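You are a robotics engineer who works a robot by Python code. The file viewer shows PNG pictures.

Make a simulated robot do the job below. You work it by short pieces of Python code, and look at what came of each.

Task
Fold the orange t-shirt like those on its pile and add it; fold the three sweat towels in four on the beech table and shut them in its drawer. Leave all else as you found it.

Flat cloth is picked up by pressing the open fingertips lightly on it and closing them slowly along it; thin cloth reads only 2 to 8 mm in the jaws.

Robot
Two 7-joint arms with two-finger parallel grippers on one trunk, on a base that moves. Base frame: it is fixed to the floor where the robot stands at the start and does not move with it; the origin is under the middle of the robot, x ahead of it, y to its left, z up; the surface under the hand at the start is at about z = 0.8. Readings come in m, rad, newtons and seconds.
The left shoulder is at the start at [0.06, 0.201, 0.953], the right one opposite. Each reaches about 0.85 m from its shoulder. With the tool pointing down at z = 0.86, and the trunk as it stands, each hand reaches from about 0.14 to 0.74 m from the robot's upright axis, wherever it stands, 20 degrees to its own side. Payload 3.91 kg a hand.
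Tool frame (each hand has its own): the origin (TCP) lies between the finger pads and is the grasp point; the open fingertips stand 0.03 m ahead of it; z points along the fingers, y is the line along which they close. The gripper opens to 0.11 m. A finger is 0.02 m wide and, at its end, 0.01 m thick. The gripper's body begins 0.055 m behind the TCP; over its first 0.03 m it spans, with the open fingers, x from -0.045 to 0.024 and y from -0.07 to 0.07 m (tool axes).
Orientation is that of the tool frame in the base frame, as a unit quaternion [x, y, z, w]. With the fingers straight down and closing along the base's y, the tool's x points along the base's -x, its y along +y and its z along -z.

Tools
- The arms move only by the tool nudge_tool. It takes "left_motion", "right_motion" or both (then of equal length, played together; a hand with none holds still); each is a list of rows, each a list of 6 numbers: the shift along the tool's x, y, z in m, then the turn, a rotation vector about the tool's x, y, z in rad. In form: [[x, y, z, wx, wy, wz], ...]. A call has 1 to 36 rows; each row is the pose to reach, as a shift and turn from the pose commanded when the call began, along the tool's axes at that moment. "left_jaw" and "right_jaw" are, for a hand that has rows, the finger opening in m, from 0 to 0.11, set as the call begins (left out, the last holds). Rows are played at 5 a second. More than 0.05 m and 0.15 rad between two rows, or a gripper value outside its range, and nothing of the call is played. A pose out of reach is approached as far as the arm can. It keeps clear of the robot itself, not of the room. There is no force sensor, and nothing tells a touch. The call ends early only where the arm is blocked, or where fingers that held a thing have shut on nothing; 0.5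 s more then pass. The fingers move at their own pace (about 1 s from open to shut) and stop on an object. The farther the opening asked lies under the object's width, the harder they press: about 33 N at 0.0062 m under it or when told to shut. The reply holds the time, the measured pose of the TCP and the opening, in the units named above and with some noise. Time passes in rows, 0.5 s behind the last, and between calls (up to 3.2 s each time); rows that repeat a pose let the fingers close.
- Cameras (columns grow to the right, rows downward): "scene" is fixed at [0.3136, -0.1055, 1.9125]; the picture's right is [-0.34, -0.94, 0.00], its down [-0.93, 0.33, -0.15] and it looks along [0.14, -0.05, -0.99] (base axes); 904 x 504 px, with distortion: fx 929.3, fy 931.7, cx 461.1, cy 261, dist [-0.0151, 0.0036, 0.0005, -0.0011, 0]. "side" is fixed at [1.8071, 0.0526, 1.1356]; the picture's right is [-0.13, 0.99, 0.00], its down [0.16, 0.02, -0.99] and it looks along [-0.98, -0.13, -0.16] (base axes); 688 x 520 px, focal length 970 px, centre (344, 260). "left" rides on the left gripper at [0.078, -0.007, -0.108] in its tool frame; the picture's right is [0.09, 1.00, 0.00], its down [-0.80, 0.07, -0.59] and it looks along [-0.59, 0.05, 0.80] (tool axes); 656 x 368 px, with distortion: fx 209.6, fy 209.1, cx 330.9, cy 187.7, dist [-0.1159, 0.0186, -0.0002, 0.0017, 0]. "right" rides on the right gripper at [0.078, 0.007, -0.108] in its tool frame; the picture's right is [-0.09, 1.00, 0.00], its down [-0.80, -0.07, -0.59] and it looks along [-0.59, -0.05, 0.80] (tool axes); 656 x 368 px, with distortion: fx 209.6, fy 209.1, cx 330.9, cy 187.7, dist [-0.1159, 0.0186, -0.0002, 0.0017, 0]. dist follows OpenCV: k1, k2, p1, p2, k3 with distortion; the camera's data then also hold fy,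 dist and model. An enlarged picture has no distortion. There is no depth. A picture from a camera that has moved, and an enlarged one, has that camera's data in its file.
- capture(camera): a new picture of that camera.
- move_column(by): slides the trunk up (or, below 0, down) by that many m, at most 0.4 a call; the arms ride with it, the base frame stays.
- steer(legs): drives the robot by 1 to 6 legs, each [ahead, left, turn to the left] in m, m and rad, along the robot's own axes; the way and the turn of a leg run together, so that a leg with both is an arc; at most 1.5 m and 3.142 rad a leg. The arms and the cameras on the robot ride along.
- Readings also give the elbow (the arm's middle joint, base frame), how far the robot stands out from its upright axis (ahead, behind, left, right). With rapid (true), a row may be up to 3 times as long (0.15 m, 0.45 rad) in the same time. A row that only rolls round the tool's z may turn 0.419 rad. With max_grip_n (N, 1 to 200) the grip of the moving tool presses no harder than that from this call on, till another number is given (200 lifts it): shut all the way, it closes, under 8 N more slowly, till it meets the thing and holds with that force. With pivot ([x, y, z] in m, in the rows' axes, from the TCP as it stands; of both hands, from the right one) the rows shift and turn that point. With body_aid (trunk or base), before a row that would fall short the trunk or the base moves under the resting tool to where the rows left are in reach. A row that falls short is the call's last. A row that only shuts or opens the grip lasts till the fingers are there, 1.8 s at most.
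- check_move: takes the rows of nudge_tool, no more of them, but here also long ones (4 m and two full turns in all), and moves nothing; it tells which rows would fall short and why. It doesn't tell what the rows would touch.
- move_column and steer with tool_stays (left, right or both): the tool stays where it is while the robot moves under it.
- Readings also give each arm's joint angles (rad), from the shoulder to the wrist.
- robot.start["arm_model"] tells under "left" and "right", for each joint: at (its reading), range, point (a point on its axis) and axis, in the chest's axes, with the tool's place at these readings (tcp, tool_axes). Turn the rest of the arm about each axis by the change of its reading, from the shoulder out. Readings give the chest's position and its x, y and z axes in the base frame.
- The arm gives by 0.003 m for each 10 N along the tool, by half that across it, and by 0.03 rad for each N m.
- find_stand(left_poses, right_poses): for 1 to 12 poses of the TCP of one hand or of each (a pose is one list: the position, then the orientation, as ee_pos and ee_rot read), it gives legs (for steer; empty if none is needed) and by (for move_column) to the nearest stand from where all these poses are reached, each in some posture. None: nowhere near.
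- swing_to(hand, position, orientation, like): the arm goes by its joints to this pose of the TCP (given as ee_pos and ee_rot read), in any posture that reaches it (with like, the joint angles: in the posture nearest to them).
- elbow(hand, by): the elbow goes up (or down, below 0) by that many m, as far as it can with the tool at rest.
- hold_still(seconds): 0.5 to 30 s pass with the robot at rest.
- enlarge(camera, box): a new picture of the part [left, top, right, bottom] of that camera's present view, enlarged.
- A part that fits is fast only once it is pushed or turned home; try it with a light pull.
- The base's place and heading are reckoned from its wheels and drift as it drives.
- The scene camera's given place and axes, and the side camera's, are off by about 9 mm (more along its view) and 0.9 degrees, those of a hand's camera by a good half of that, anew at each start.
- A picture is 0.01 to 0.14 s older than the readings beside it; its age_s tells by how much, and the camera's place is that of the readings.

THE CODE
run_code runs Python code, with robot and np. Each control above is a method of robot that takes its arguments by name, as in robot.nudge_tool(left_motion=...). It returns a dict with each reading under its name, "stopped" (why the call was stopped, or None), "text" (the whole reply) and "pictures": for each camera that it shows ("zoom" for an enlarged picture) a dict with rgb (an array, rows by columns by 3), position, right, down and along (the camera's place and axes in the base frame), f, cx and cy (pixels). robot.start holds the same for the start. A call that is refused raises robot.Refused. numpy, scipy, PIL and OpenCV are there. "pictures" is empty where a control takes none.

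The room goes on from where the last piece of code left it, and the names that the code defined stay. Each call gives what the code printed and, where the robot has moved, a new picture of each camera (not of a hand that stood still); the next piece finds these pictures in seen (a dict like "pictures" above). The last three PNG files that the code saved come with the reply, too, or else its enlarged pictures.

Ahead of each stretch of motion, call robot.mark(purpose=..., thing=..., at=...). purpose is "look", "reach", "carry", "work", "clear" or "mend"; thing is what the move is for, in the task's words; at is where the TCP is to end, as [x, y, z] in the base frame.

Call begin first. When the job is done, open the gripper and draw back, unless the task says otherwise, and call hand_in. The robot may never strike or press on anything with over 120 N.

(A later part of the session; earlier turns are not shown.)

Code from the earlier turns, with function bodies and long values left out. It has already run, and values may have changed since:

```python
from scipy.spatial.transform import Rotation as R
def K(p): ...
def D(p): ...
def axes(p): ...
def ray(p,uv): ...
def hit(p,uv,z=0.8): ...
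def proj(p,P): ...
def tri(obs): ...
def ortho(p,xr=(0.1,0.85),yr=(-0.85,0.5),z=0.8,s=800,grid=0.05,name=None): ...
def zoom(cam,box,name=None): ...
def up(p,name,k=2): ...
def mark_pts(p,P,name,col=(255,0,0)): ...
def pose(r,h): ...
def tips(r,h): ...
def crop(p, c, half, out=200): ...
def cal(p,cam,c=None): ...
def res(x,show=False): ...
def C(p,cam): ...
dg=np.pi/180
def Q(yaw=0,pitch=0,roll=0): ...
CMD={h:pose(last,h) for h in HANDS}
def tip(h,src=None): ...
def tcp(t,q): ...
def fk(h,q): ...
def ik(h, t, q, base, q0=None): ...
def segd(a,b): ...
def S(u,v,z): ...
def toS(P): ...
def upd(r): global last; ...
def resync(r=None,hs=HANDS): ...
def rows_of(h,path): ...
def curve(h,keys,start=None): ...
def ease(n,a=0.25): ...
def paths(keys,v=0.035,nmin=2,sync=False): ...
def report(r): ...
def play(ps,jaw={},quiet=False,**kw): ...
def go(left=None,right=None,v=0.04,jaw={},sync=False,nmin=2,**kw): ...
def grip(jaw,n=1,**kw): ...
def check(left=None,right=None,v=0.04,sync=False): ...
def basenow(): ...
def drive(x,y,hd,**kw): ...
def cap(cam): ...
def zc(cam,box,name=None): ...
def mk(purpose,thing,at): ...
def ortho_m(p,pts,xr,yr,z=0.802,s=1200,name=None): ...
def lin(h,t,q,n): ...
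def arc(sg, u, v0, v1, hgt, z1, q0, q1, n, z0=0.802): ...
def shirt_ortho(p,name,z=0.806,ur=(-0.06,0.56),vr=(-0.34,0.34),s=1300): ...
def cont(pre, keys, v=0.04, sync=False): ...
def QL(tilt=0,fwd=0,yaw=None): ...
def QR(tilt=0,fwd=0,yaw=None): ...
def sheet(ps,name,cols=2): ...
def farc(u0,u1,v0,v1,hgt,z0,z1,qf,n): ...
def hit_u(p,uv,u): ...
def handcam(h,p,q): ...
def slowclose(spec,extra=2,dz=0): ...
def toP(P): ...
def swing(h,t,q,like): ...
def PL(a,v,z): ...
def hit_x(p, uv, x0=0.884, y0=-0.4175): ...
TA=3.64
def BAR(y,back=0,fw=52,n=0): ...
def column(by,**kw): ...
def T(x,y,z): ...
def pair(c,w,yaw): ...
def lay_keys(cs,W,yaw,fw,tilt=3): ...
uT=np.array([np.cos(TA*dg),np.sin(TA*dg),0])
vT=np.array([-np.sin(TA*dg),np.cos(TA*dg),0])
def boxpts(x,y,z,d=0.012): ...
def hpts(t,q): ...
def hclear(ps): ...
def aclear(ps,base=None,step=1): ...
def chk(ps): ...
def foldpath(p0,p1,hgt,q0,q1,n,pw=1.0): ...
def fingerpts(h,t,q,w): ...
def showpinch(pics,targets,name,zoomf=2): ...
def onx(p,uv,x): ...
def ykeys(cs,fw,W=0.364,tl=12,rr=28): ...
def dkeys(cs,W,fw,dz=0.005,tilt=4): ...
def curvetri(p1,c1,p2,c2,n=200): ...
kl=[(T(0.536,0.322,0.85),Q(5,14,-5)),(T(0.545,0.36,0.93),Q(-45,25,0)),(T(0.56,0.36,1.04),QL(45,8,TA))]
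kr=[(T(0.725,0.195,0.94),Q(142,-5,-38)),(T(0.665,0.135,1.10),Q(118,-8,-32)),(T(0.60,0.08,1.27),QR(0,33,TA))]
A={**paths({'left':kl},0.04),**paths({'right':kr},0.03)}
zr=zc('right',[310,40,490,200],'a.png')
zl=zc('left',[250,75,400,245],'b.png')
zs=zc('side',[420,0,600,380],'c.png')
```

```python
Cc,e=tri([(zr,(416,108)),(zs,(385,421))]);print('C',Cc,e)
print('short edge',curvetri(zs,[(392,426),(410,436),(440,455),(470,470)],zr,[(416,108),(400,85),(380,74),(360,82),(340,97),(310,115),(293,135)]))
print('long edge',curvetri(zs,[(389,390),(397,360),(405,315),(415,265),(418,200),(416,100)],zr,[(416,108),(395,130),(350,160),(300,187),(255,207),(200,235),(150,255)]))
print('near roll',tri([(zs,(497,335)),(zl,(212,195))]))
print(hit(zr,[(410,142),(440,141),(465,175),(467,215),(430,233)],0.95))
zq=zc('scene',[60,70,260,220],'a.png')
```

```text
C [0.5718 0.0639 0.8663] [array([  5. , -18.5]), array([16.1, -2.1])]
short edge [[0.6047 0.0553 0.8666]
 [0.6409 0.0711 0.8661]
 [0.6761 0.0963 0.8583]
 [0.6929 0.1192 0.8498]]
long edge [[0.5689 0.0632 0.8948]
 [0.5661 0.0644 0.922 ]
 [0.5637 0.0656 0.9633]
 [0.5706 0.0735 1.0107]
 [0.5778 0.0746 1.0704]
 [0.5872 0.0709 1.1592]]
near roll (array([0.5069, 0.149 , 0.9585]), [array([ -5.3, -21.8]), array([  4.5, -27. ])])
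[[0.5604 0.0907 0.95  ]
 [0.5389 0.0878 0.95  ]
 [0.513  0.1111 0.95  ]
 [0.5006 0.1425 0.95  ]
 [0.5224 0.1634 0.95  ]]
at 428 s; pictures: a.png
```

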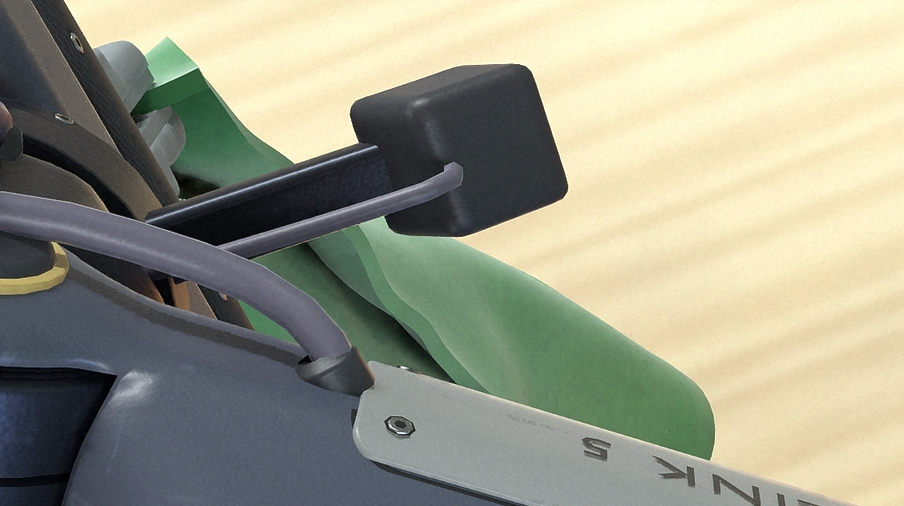

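```python
Rz=lambda a:R.from_euler('z',a*dg)
tR=T(0.555,-0.02,1.335);qR=Rz(-50)*CMD['right'][1]
Cp=tR+Rz(-50).apply(T(0.570,0.067,0.866)-tip('right'));print(Cp)
qC=Q(-58,86,0);axC=qC.apply([0,0,1]);pre=Cp+[0,0,0.026]-axC*0.075;print(pre)
A={**paths({'left':[(T(0.50,0.24,0.99),Q(-72,65,3)),(pre,qC)]},0.03),**paths({'right':[(tR,qR)]},0.02)}
print(len(A['left']),len(A['right']));aclear(A,step=5);chk(A);print(hpts(*A['left'][-1])[:,2].min())
```

```text
[ 0.5258 -0.0054  0.931 ]
[0.4861 0.0581 0.9622]
14 14
[(0, np.float64(0.384), np.float64(0.0)), (5, np.float64(0.398), np.float64(0.0)), (10, np.float64(0.403), np.float64(0.0)), (13, np.float64(0.401), np.float64(0.0))]
{'left': array([ 1.  ,  1.6 ,  1.13,  2.06, -0.2 , -0.08, -1.76]), 'right': array([-0.58,  0.73,  0.32,  0.58, -1.14,  1.96, -0.34])}
14 rows every row is in reach
0.8711948897228423
at 428 s; pictures: scene, side
```

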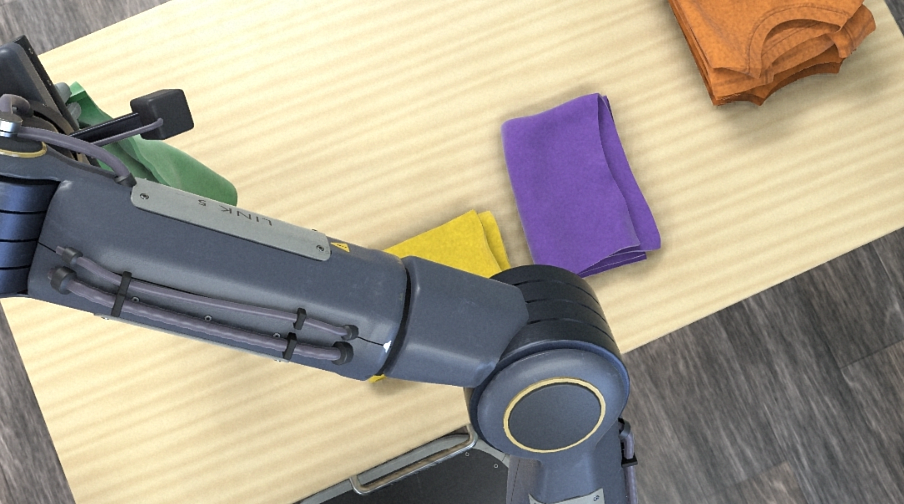

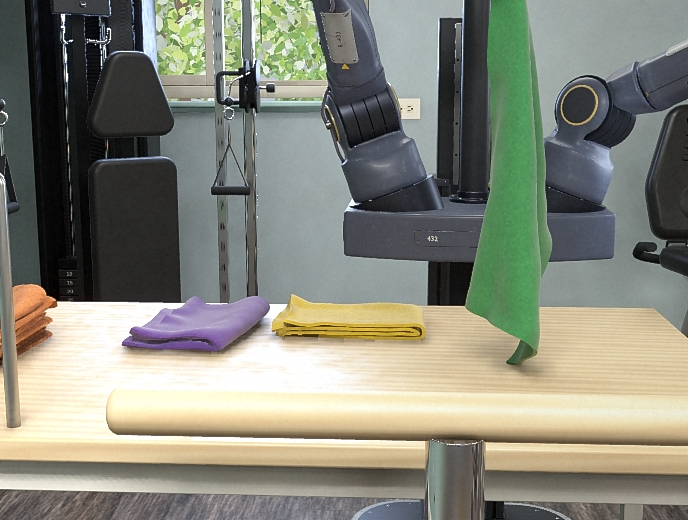

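```python
A={**paths({'left':[(T(0.49,0.25,0.985),Q(-72,65,3)),(pre+[-0.005,0.005,0],qC)]},0.02),**paths({'right':[(tR,qR)]},0.02)}
mk('mend','sweat towels',pre)
play(A,{'left':0.044})
zl=zc('left',[230,60,440,240],'a.png');zr=zc('right',[310,40,490,200],'b.png');zs=zc('side',[330,100,570,340],'c.png')
```

```text
left tip [0.4809 0.0635 0.9628] err mm [-0.3  0.4  0.5] rot err 0.004 jaw 0.0438 q [1.03, 1.6, 1.133, 2.091, -0.129, -0.084, -1.845]
  right tip [ 0.5543 -0.0176  1.3355] err mm [-0.8  2.6  0.4] rot err 0.008 jaw 0.0026 q [-0.525, 0.726, 0.497, 0.618, -1.26, 1.998, -0.307]
  t 433.3 base [0.0022, 0.0551, 0.051] chest z 1.1018 stopped None
at 434 s; pictures: scene, right, left, side, a.png, b.png, c.png
```

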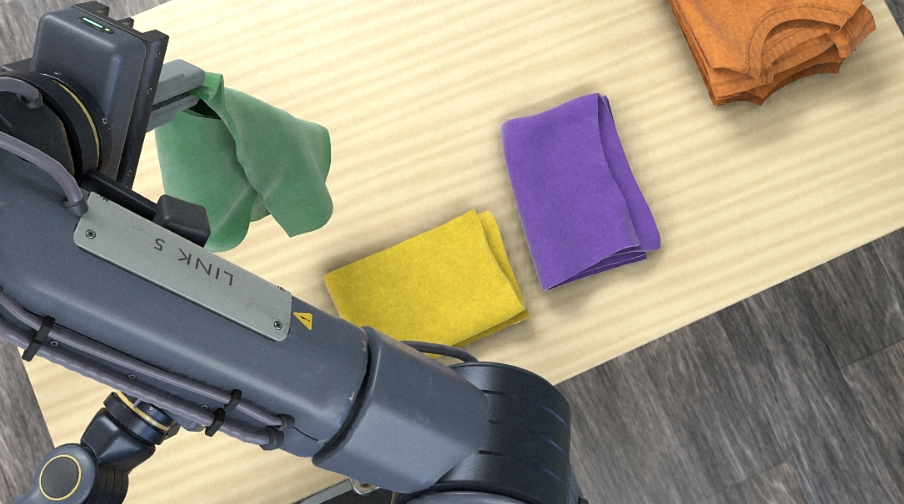

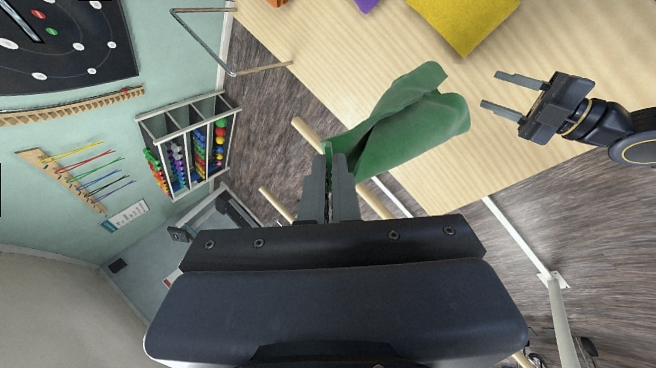

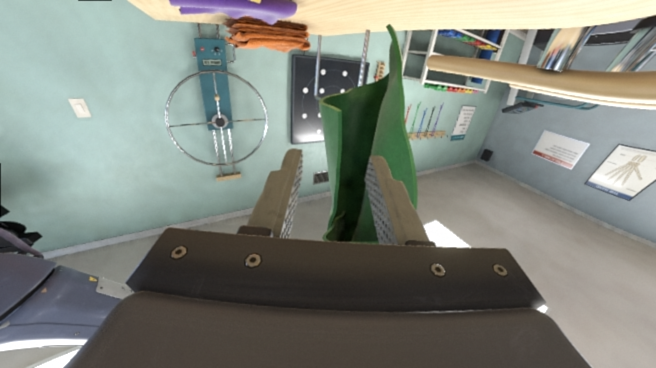

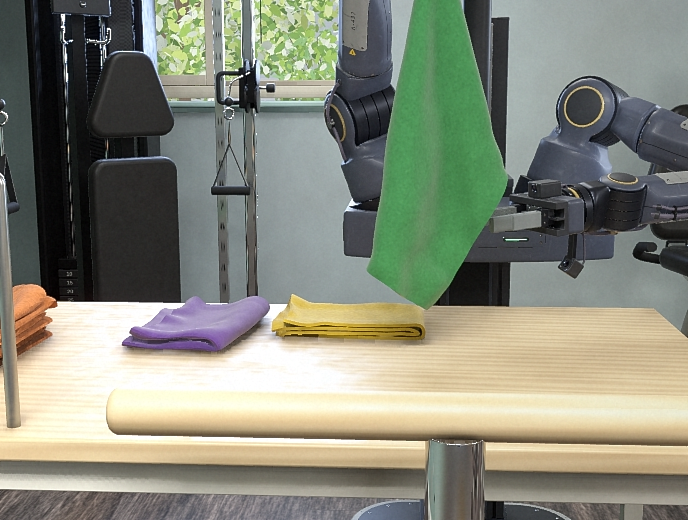

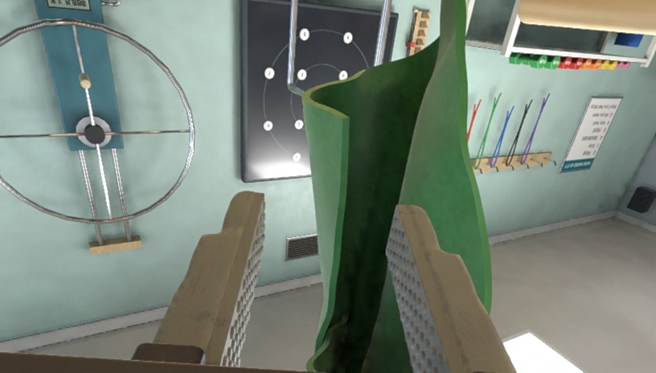

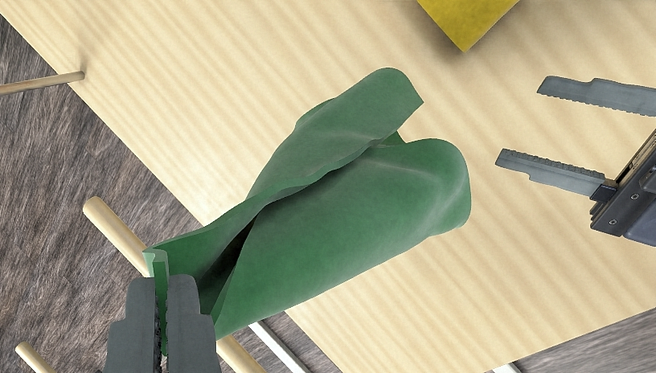

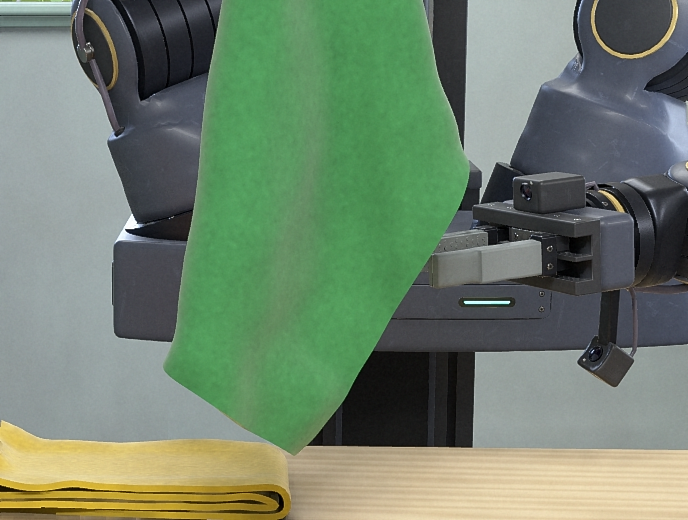

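```python
print(tri([(zl,(347,118)),(zr,(424,102)),(C(seen['scene'],'scene'),(290,237))]))
zl=zc('left',[230,60,440,240],'a.png');zr=zc('right',[310,40,490,200],'b.png');zq=zc('scene',[180,100,360,270],'c.png')
```

```text
(array([0.5274, 0.0017, 0.9414]), [array([-4.9, -1.7]), array([-1. ,  1.9]), array([-1. , -0.1])])
at 435 s; pictures: a.png, b.png, c.png
```

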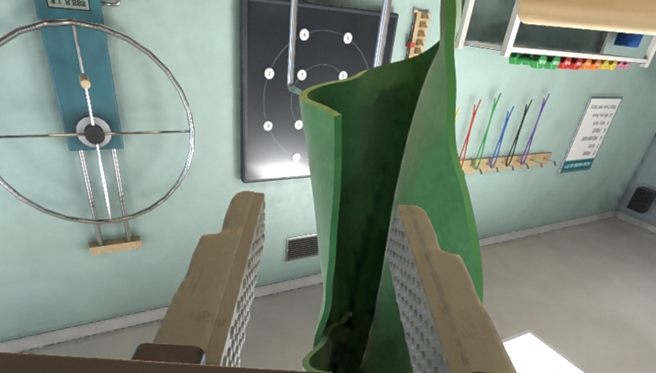

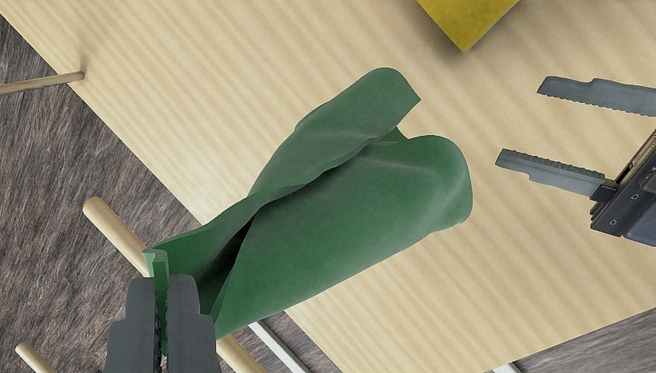

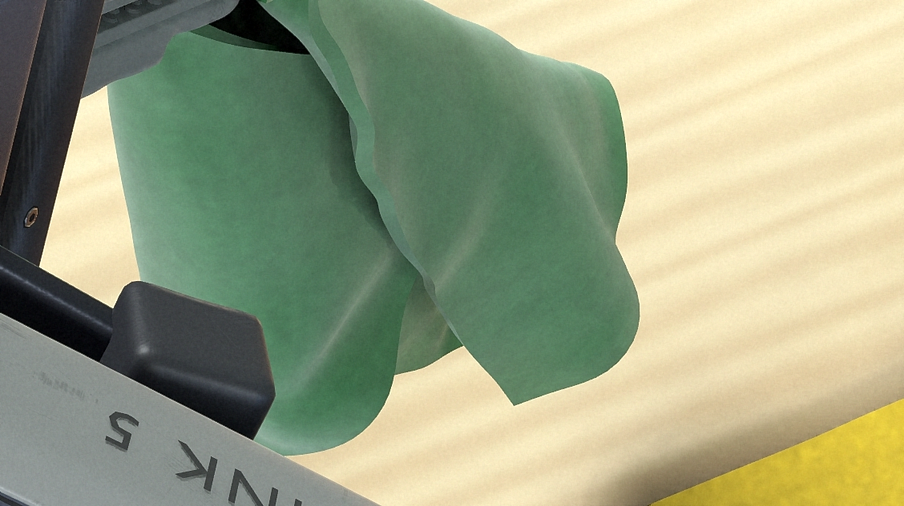

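```python
Cc=tri([(zl,(341,116)),(zr,(420,100)),(zq,(514,405))]);print(Cc)
Cm=(Cc[0]+T(0.5274,0.0017,0.9414))/2
qC=Q(-60,88,0);axC=qC.apply([0,0,1]);lat=T(-0.866,-0.5,0)
pC=Cm+[0,0,0.021]+axC*0.022+lat*0.004;print(pC)
mk('mend','sweat towels',pC)
go(left=[(pC,qC)],v=0.02)
zl=zc('left',[250,90,420,230],'a.png');zr=zc('right',[380,50,490,140],'b.png');zq=zc('scene',[220,170,360,290],'c.png')
```

```text
(array([ 0.5279, -0.0012,  0.9419]), [array([-2.3, -0.5]), array([0.4, 1.9]), array([ 2.1, -1.3])])
[ 0.5352 -0.0208  0.9619]
  left tip [ 0.5351 -0.0203  0.963 ] err mm [0.  0.5 1.1] rot err 0.006 jaw 0.0438 q [0.74, 1.728, 1.171, 1.84, -0.154, -0.098, -1.815]
  right tip [ 0.5544 -0.018   1.3354] err mm [-0.7  2.2  0.3] rot err 0.008 jaw 0.0026 q [-0.525, 0.724, 0.497, 0.62, -1.26, 1.998, -0.307]
  t 436.7 base [0.0022, 0.0552, 0.051] chest z 1.1018 stopped None
at 437 s; pictures: scene, left, side, a.png, b.png, c.png
```

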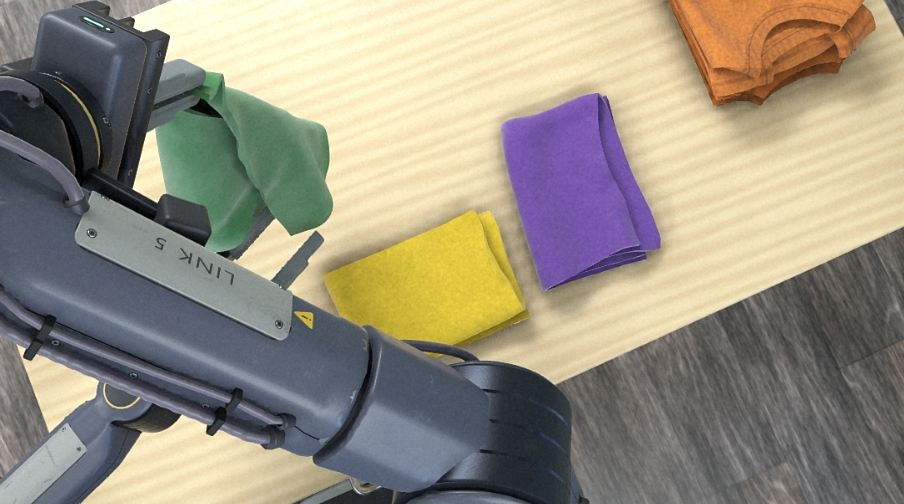

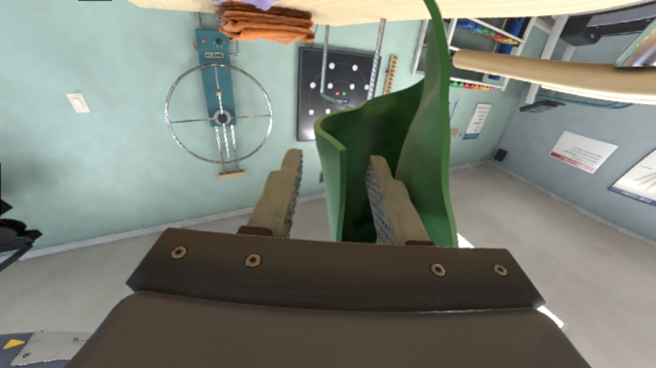

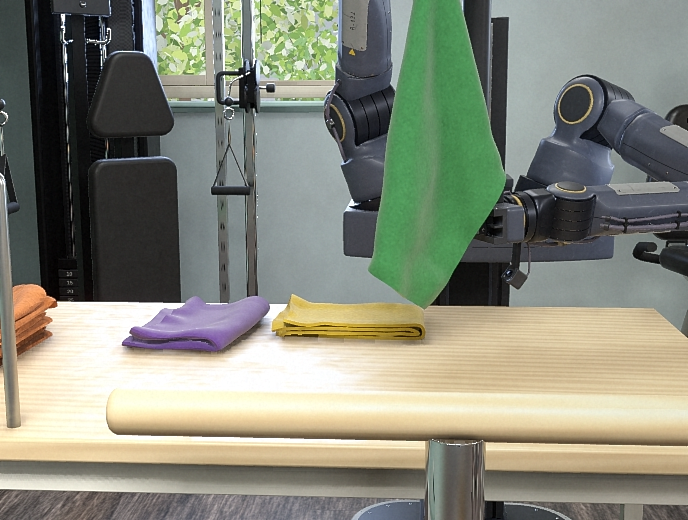

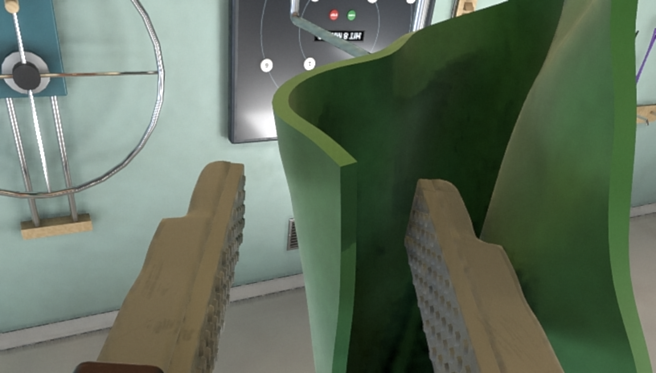

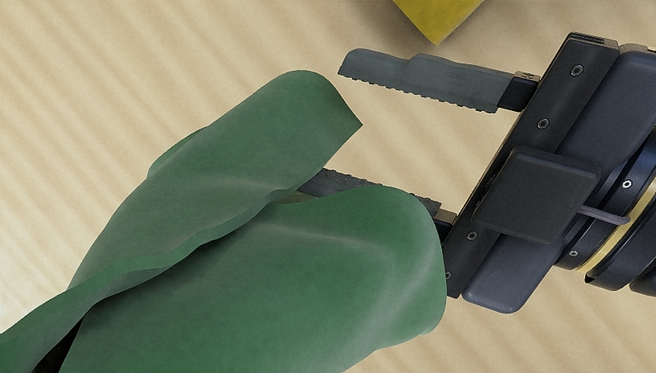

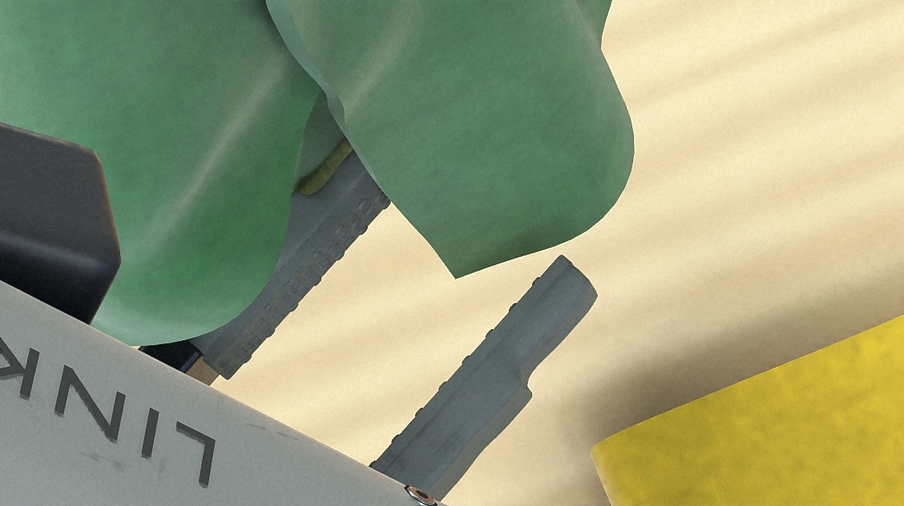

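```python
mk('mend','sweat towels',tip('left'))
r=grip({'left':0},max_grip_n=30)
lE,rE=pair(T(0.555,0.02,1.12),0.365,TA)
kl=[(T(0.515,0.05,0.985),Q(-68,70,0)),(T(0.52,0.14,1.05),Q(-80,38,3)),(lE,QL(8,8,TA))]
kr=[(T(0.555,-0.06,1.30),Q(35,20,-14)),(T(0.56,-0.125,1.215),Q(20,14,8)),(rE,Q(8,10,25))]
A=paths({'left':kl,'right':kr},0.03,2,True);print(len(A['left']),np.round([np.linalg.norm(a[0]-b[0]) for a,b in zip(A['left'],A['right'])],3));chk(A)
if r['left_grip_width']>0.002:
    mk('carry','sweat towels',lE);play(A)
```

```text
left tip [ 0.5354 -0.0196  0.9622] err mm [0.3 1.2 0.3] rot err 0.006 jaw 0.0031 q [0.744, 1.733, 1.173, 1.838, -0.159, -0.094, -1.817]
  right tip [ 0.5544 -0.018   1.3354] err mm [-0.7  2.2  0.3] rot err 0.008 jaw 0.0026 q [-0.525, 0.724, 0.497, 0.62, -1.26, 1.998, -0.307]
  t 438.9 base [0.0022, 0.0551, 0.051] chest z 1.1018 stopped None
17 [0.371 0.367 0.361 0.353 0.343 0.334 0.325 0.317 0.312 0.312 0.316 0.322 0.331 0.342 0.352 0.359 0.365]
17 rows every row is in reach
  left tip [0.5435 0.203  1.1201] err mm [0.  1.  0.1] rot err 0.005 jaw 0.0031 q [-0.035, 0.548, 0.403, 1.297, -0.469, 1.302, -1.077]
  right tip [ 0.566  -0.1605  1.1206] err mm [-0.7  1.7  0.6] rot err 0.006 jaw 0.0026 q [0.541, 0.541, 0.689, 1.216, -0.251, 1.361, -0.059]
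  t 443.5 base [0.0022, 0.0551, 0.051] chest z 1.1021 stopped None
at 444 s; pictures: scene, right, left, side
```

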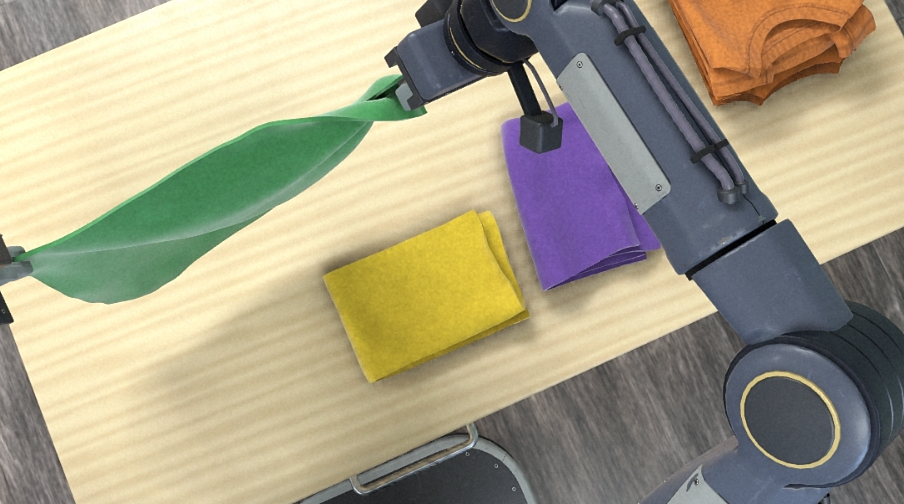

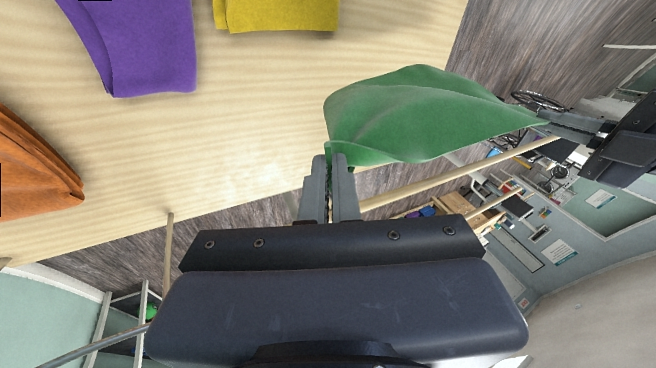

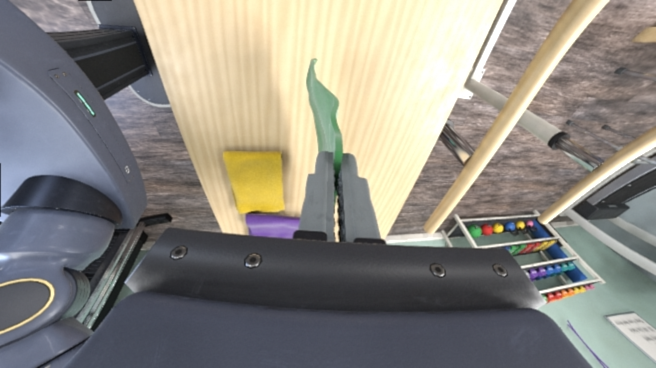

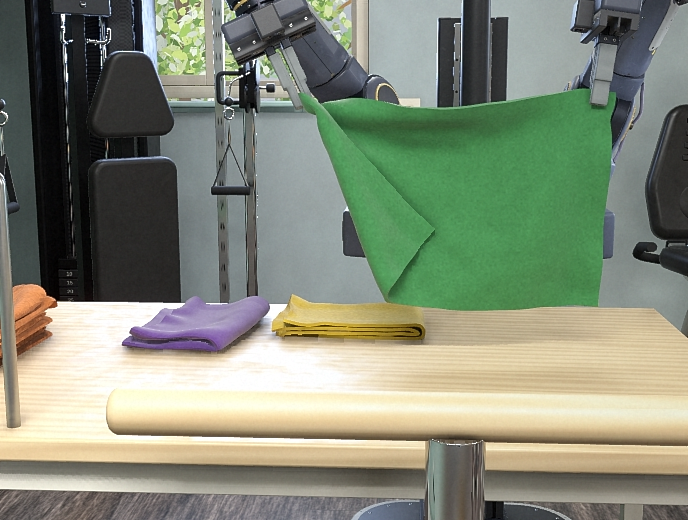

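```python
lE,rE=pair(T(0.555,0.02,1.12),0.372,TA)
A=paths({'left':[(lE,QL(8,8,TA))],'right':[(rE,Q(-65,-24,20))]},0.03,2,True);chk(A)
mk('work','sweat towels',rE);play(A)
```

```text
15 rows every row is in reach
  left tip [0.543  0.2066 1.1195] err mm [-0.3  1.1 -0.5] rot err 0.005 jaw 0.0031 q [-0.026, 0.543, 0.403, 1.3, -0.466, 1.3, -1.086]
  right tip [ 0.5662 -0.1634  1.1206] err mm [-0.7  2.3  0.6] rot err 0.005 jaw 0.0026 q [0.454, 0.468, 0.447, 1.267, -0.03, 1.278, 1.175]
  t 448.9 base [0.0022, 0.0551, 0.051] chest z 1.1018 stopped None
at 449 s; pictures: scene, right, left, side
```

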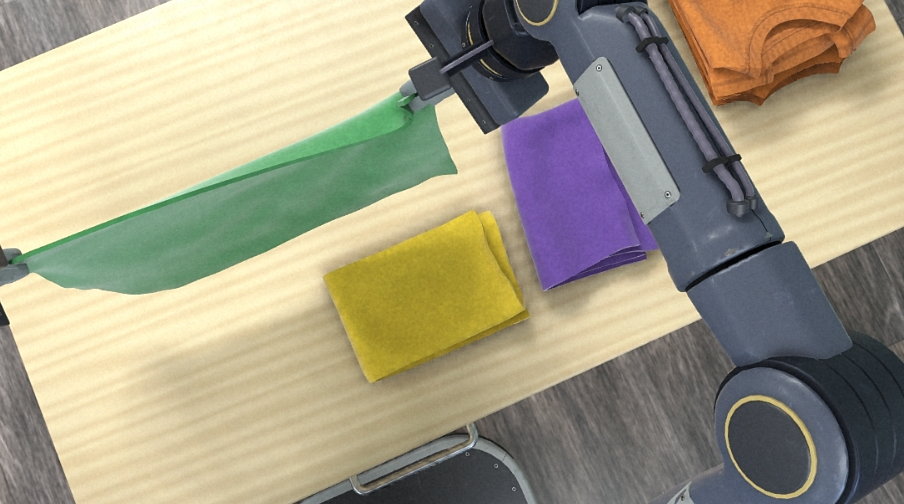

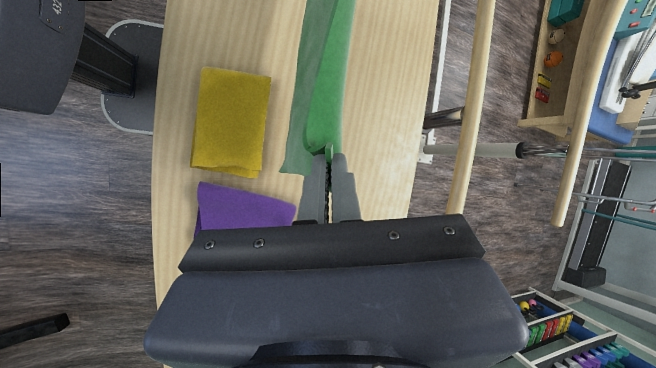

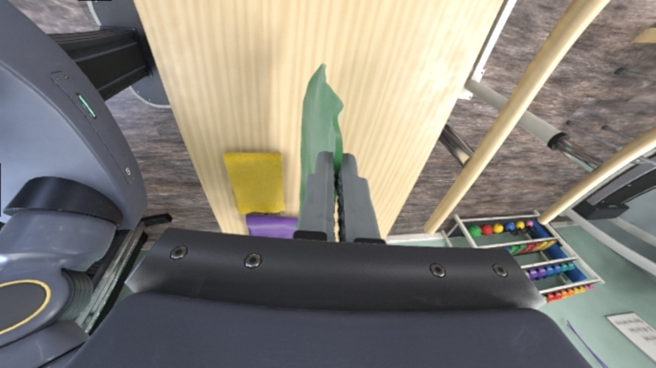

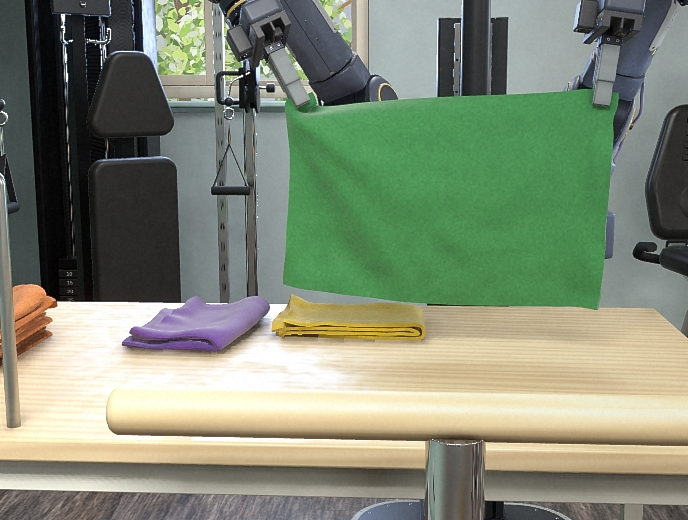

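```python
sd=cap('side');sc=cap('scene');L=cap('left');Rr=cap('right')
sheet([sd,sc],'a.png')
z1=zc('side',[260,70,360,170],'b.png');z2=zc('left',[270,40,390,180],'c.png')
print('right bottom',tri([(sd,(283,284)),(sc,(457,174)),(Rr,(280,171))]))
print('left bottom',tri([(sd,(598,309)),(L,(324,64))]))
print(curvetri(sd,[(330,290),(400,302),(470,306),(540,305)],sc,[(457,174),(430,178),(330,218),(240,254),(180,285),(140,294),(100,291)]))
print(onx(sd,(617,94),0.543),onx(sd,(450,96),0.555))
```

```text
right bottom (array([ 0.5439, -0.1938,  0.8837]), [array([1.4, 0.2]), array([ 1. , -0.1]), array([0.3, 0.5])])
left bottom (array([0.5609, 0.2139, 0.8641]), [array([-0.8, -0.1]), array([ 0.2, -0.6])])
[[ 0.5501 -0.1311  0.8783]
 [ 0.5494 -0.0378  0.8643]
 [ 0.5465  0.0536  0.8606]
 [ 0.5351  0.1446  0.8617]]
[0.543  0.2292 1.1336] [0.555  0.0232 1.1317]
at 453 s; pictures: a.png, b.png, c.png
```

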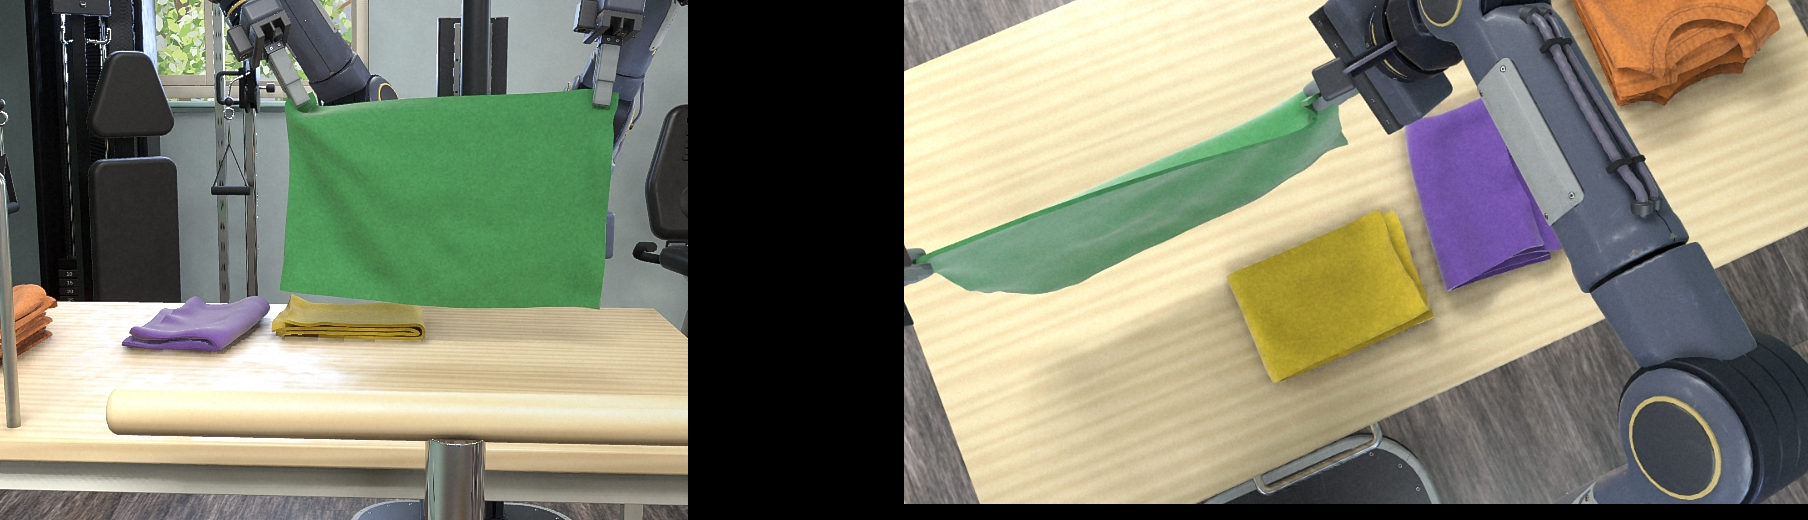

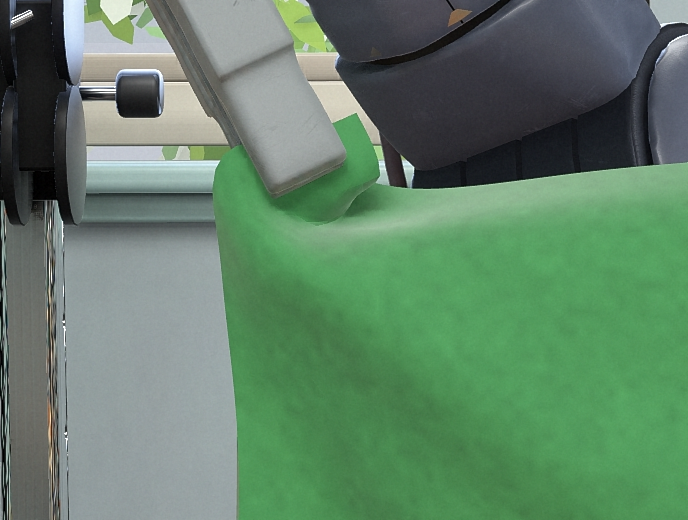

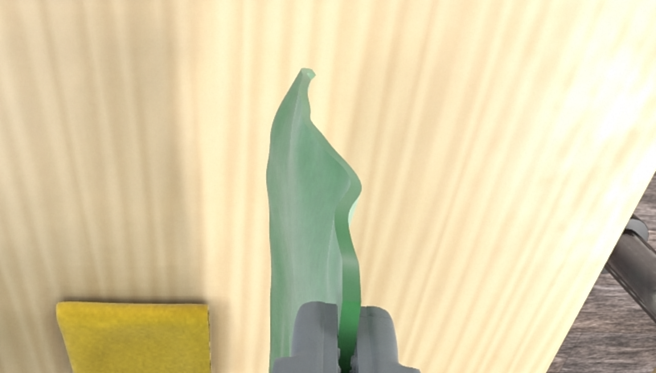

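```python
def gkeys(cs,fw,yaws,W=0.372,dz=0.006,lean=26):
    kl=[];kr=[]
    for c,f,yw in zip(cs,fw,yaws):
        l,r_=pair(c,W,TA);kl.append((l+[0,0,dz],QL(8,f,TA)))
        kr.append((r_-[0,0,dz],R.from_rotvec(-vT*f*dg)*R.from_rotvec(uT*lean*dg)*Q(yw,0,0)))
    return kl,kr
cs=[T(0.545,0.021,1.08),T(0.553,0.022,1.062),T(0.585,0.024,1.050),T(0.625,0.026,1.032)]
kl,kr=gkeys(cs,[8,9,13,18],[-65,-65,-65,-65])
print(kr[0][1].apply([0,0,1]),CMD['right'][1].apply([0,0,1]),(kr[0][1]*CMD['right'][1].inv()).magnitude())
A=paths({'left':kl,'right':kr},0.018,2,True);chk(A)
mk('work','sweat towels',kl[-1][0]);play(A)
sd=cap('side');sc=cap('scene');z1=zc('left',[240,30,400,200],'a.png');z2=zc('right',[220,0,400,200],'b.png');ortho(sc,(0.45,0.8),(-0.28,0.3),0.805,1600,0.02,'c.png');
```

```text
[ 0.097   0.4454 -0.89  ] [ 0.1484  0.4909 -0.8585] 0.12323820881441182
10 rows every row is in reach
  left tip [0.6136 0.2125 1.0377] err mm [ 0.5  1.  -0.3] rot err 0.006 jaw 0.0031 q [-0.002, 0.693, 0.328, 1.333, -0.593, 0.951, -1.058]
  right tip [ 0.6363 -0.1575  1.0267] err mm [-0.5  2.2  0.8] rot err 0.002 jaw 0.0026 q [0.431, 0.688, 0.415, 1.229, -0.122, 1.005, 0.977]
  t 455.7 base [0.0022, 0.0551, 0.051] chest z 1.1019 stopped None
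at 456 s; pictures: scene, right, left, side, a.png, b.png, c.png
```

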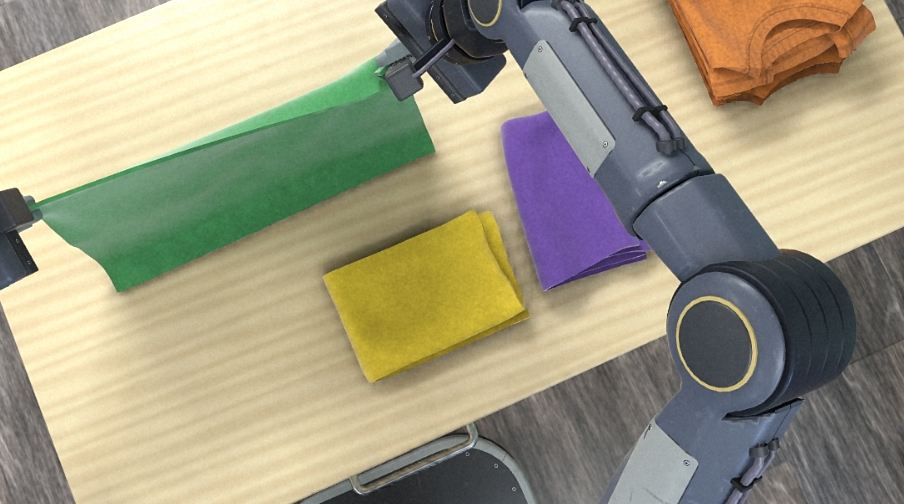

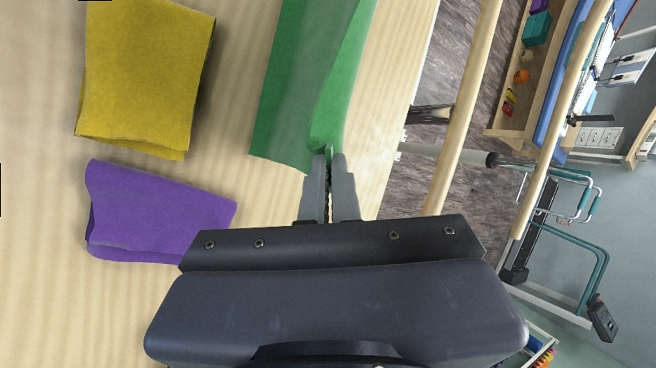

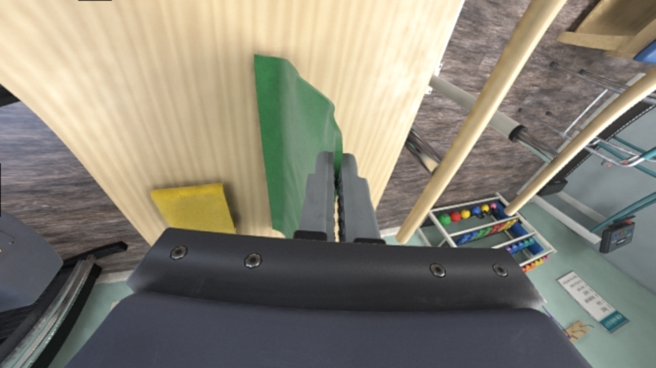

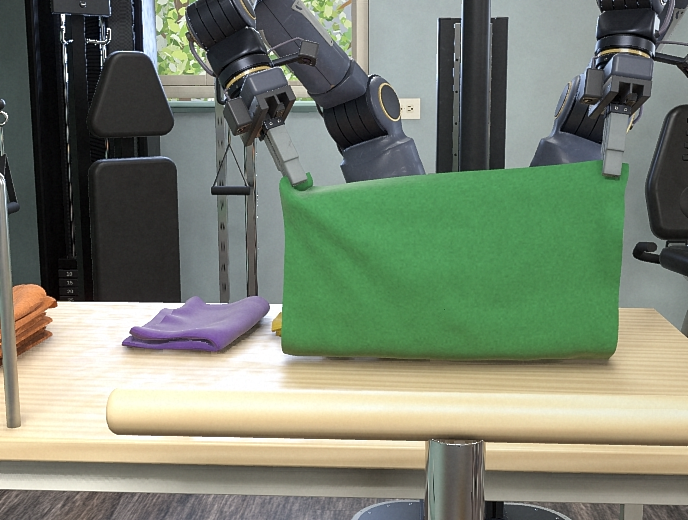

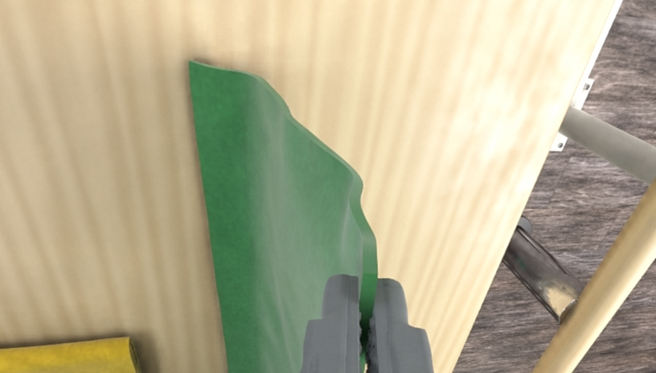

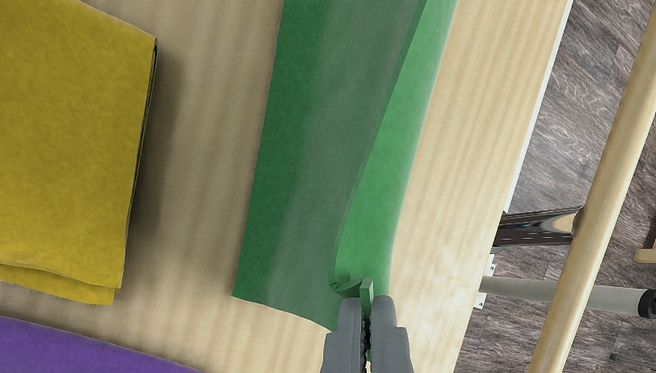

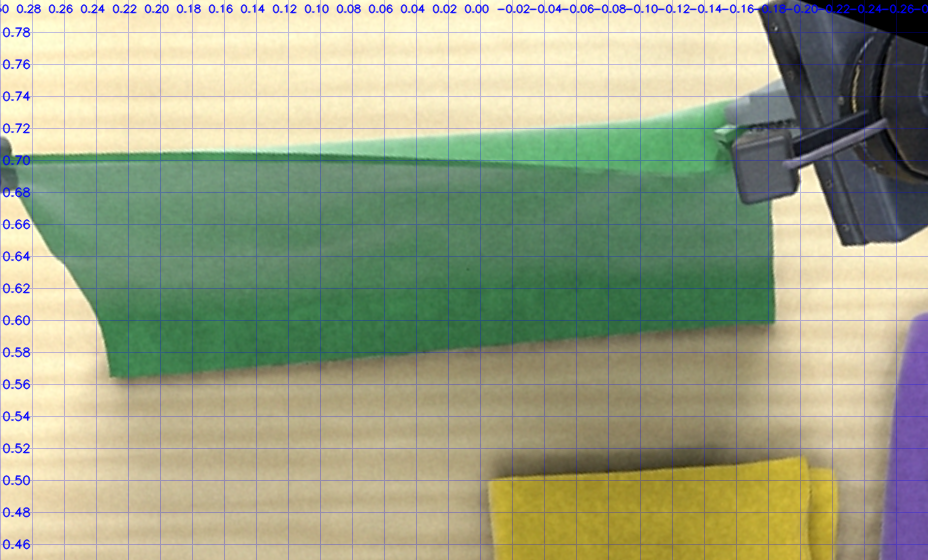

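```python
bl=hit(z1,[(189,62)],0.804)[0];br=hit(z2,[(232,295)],0.804)[0];print(bl,br)
cs=[T(0.668,0.029,0.99),T(0.714,0.032,0.942)]
kl,kr=gkeys(cs,[22,25],[-60,-50],W=0.370)
A=paths({'left':kl,'right':kr},0.024,2,True)
a=kl[-1][0];b=kr[-1][0]
aE=T(bl[0]+0.036,bl[1]-0.021,0.817);bE=T(br[0]+0.02,br[1]+0.027,0.819);print(aE,bE,np.linalg.norm(aE-bE))
fr=[(0.22,0.03),(0.52,0.2),(0.8,0.55),(1,1)]
qs=[R.from_rotvec(-vT*f*dg)*R.from_rotvec(uT*l*dg)*Q(yw,0,0) for f,l,yw in[(25,26,-40),(24,26,-25),(22,26,-8),(18,26,5)]]
kl2=[(a+(aE-a)*[f,f,g],QL(5,w,TA)) for (f,g),w in zip(fr,[27,30,32,32])]
kr2=[(b+(bE-b)*[f,f,g],q) for (f,g),q in zip(fr,qs)]
B=cont(A,{'left':kl2,'right':kr2},0.022,True);chk(B)
mk('work','sweat towels',aE);play(B)
sc=cap('scene');z1=zc('left',[220,60,440,220],'a.png');z2=zc('right',[220,60,440,220],'b.png');ortho(sc,(0.48,0.8),(-0.28,0.3),0.81,1600,0.02,'c.png');
```

```text
[0.5654 0.2283 0.804 ] [ 0.5946 -0.1853  0.804 ]
[0.6014 0.2073 0.817 ] [ 0.6146 -0.1583  0.819 ] 0.3658911100249438
21 rows every row is in reach
  left tip [0.6016 0.2077 0.8175] err mm [0.1 0.5 0.5] rot err 0.006 jaw 0.0031 q [-0.496, 1.121, -0.583, 1.691, -0.902, -0.152, -0.365]
  right tip [ 0.6144 -0.1578  0.8197] err mm [-0.1  0.6  0.8] rot err 0.003 jaw 0.0026 q [0.688, 1.052, 0.593, 1.379, -0.496, 0.632, -0.192]
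  t 461.0 base [0.0022, 0.0551, 0.051] chest z 1.1017 stopped None
at 461 s; pictures: scene, right, left, side, a.png, b.png, c.png
```

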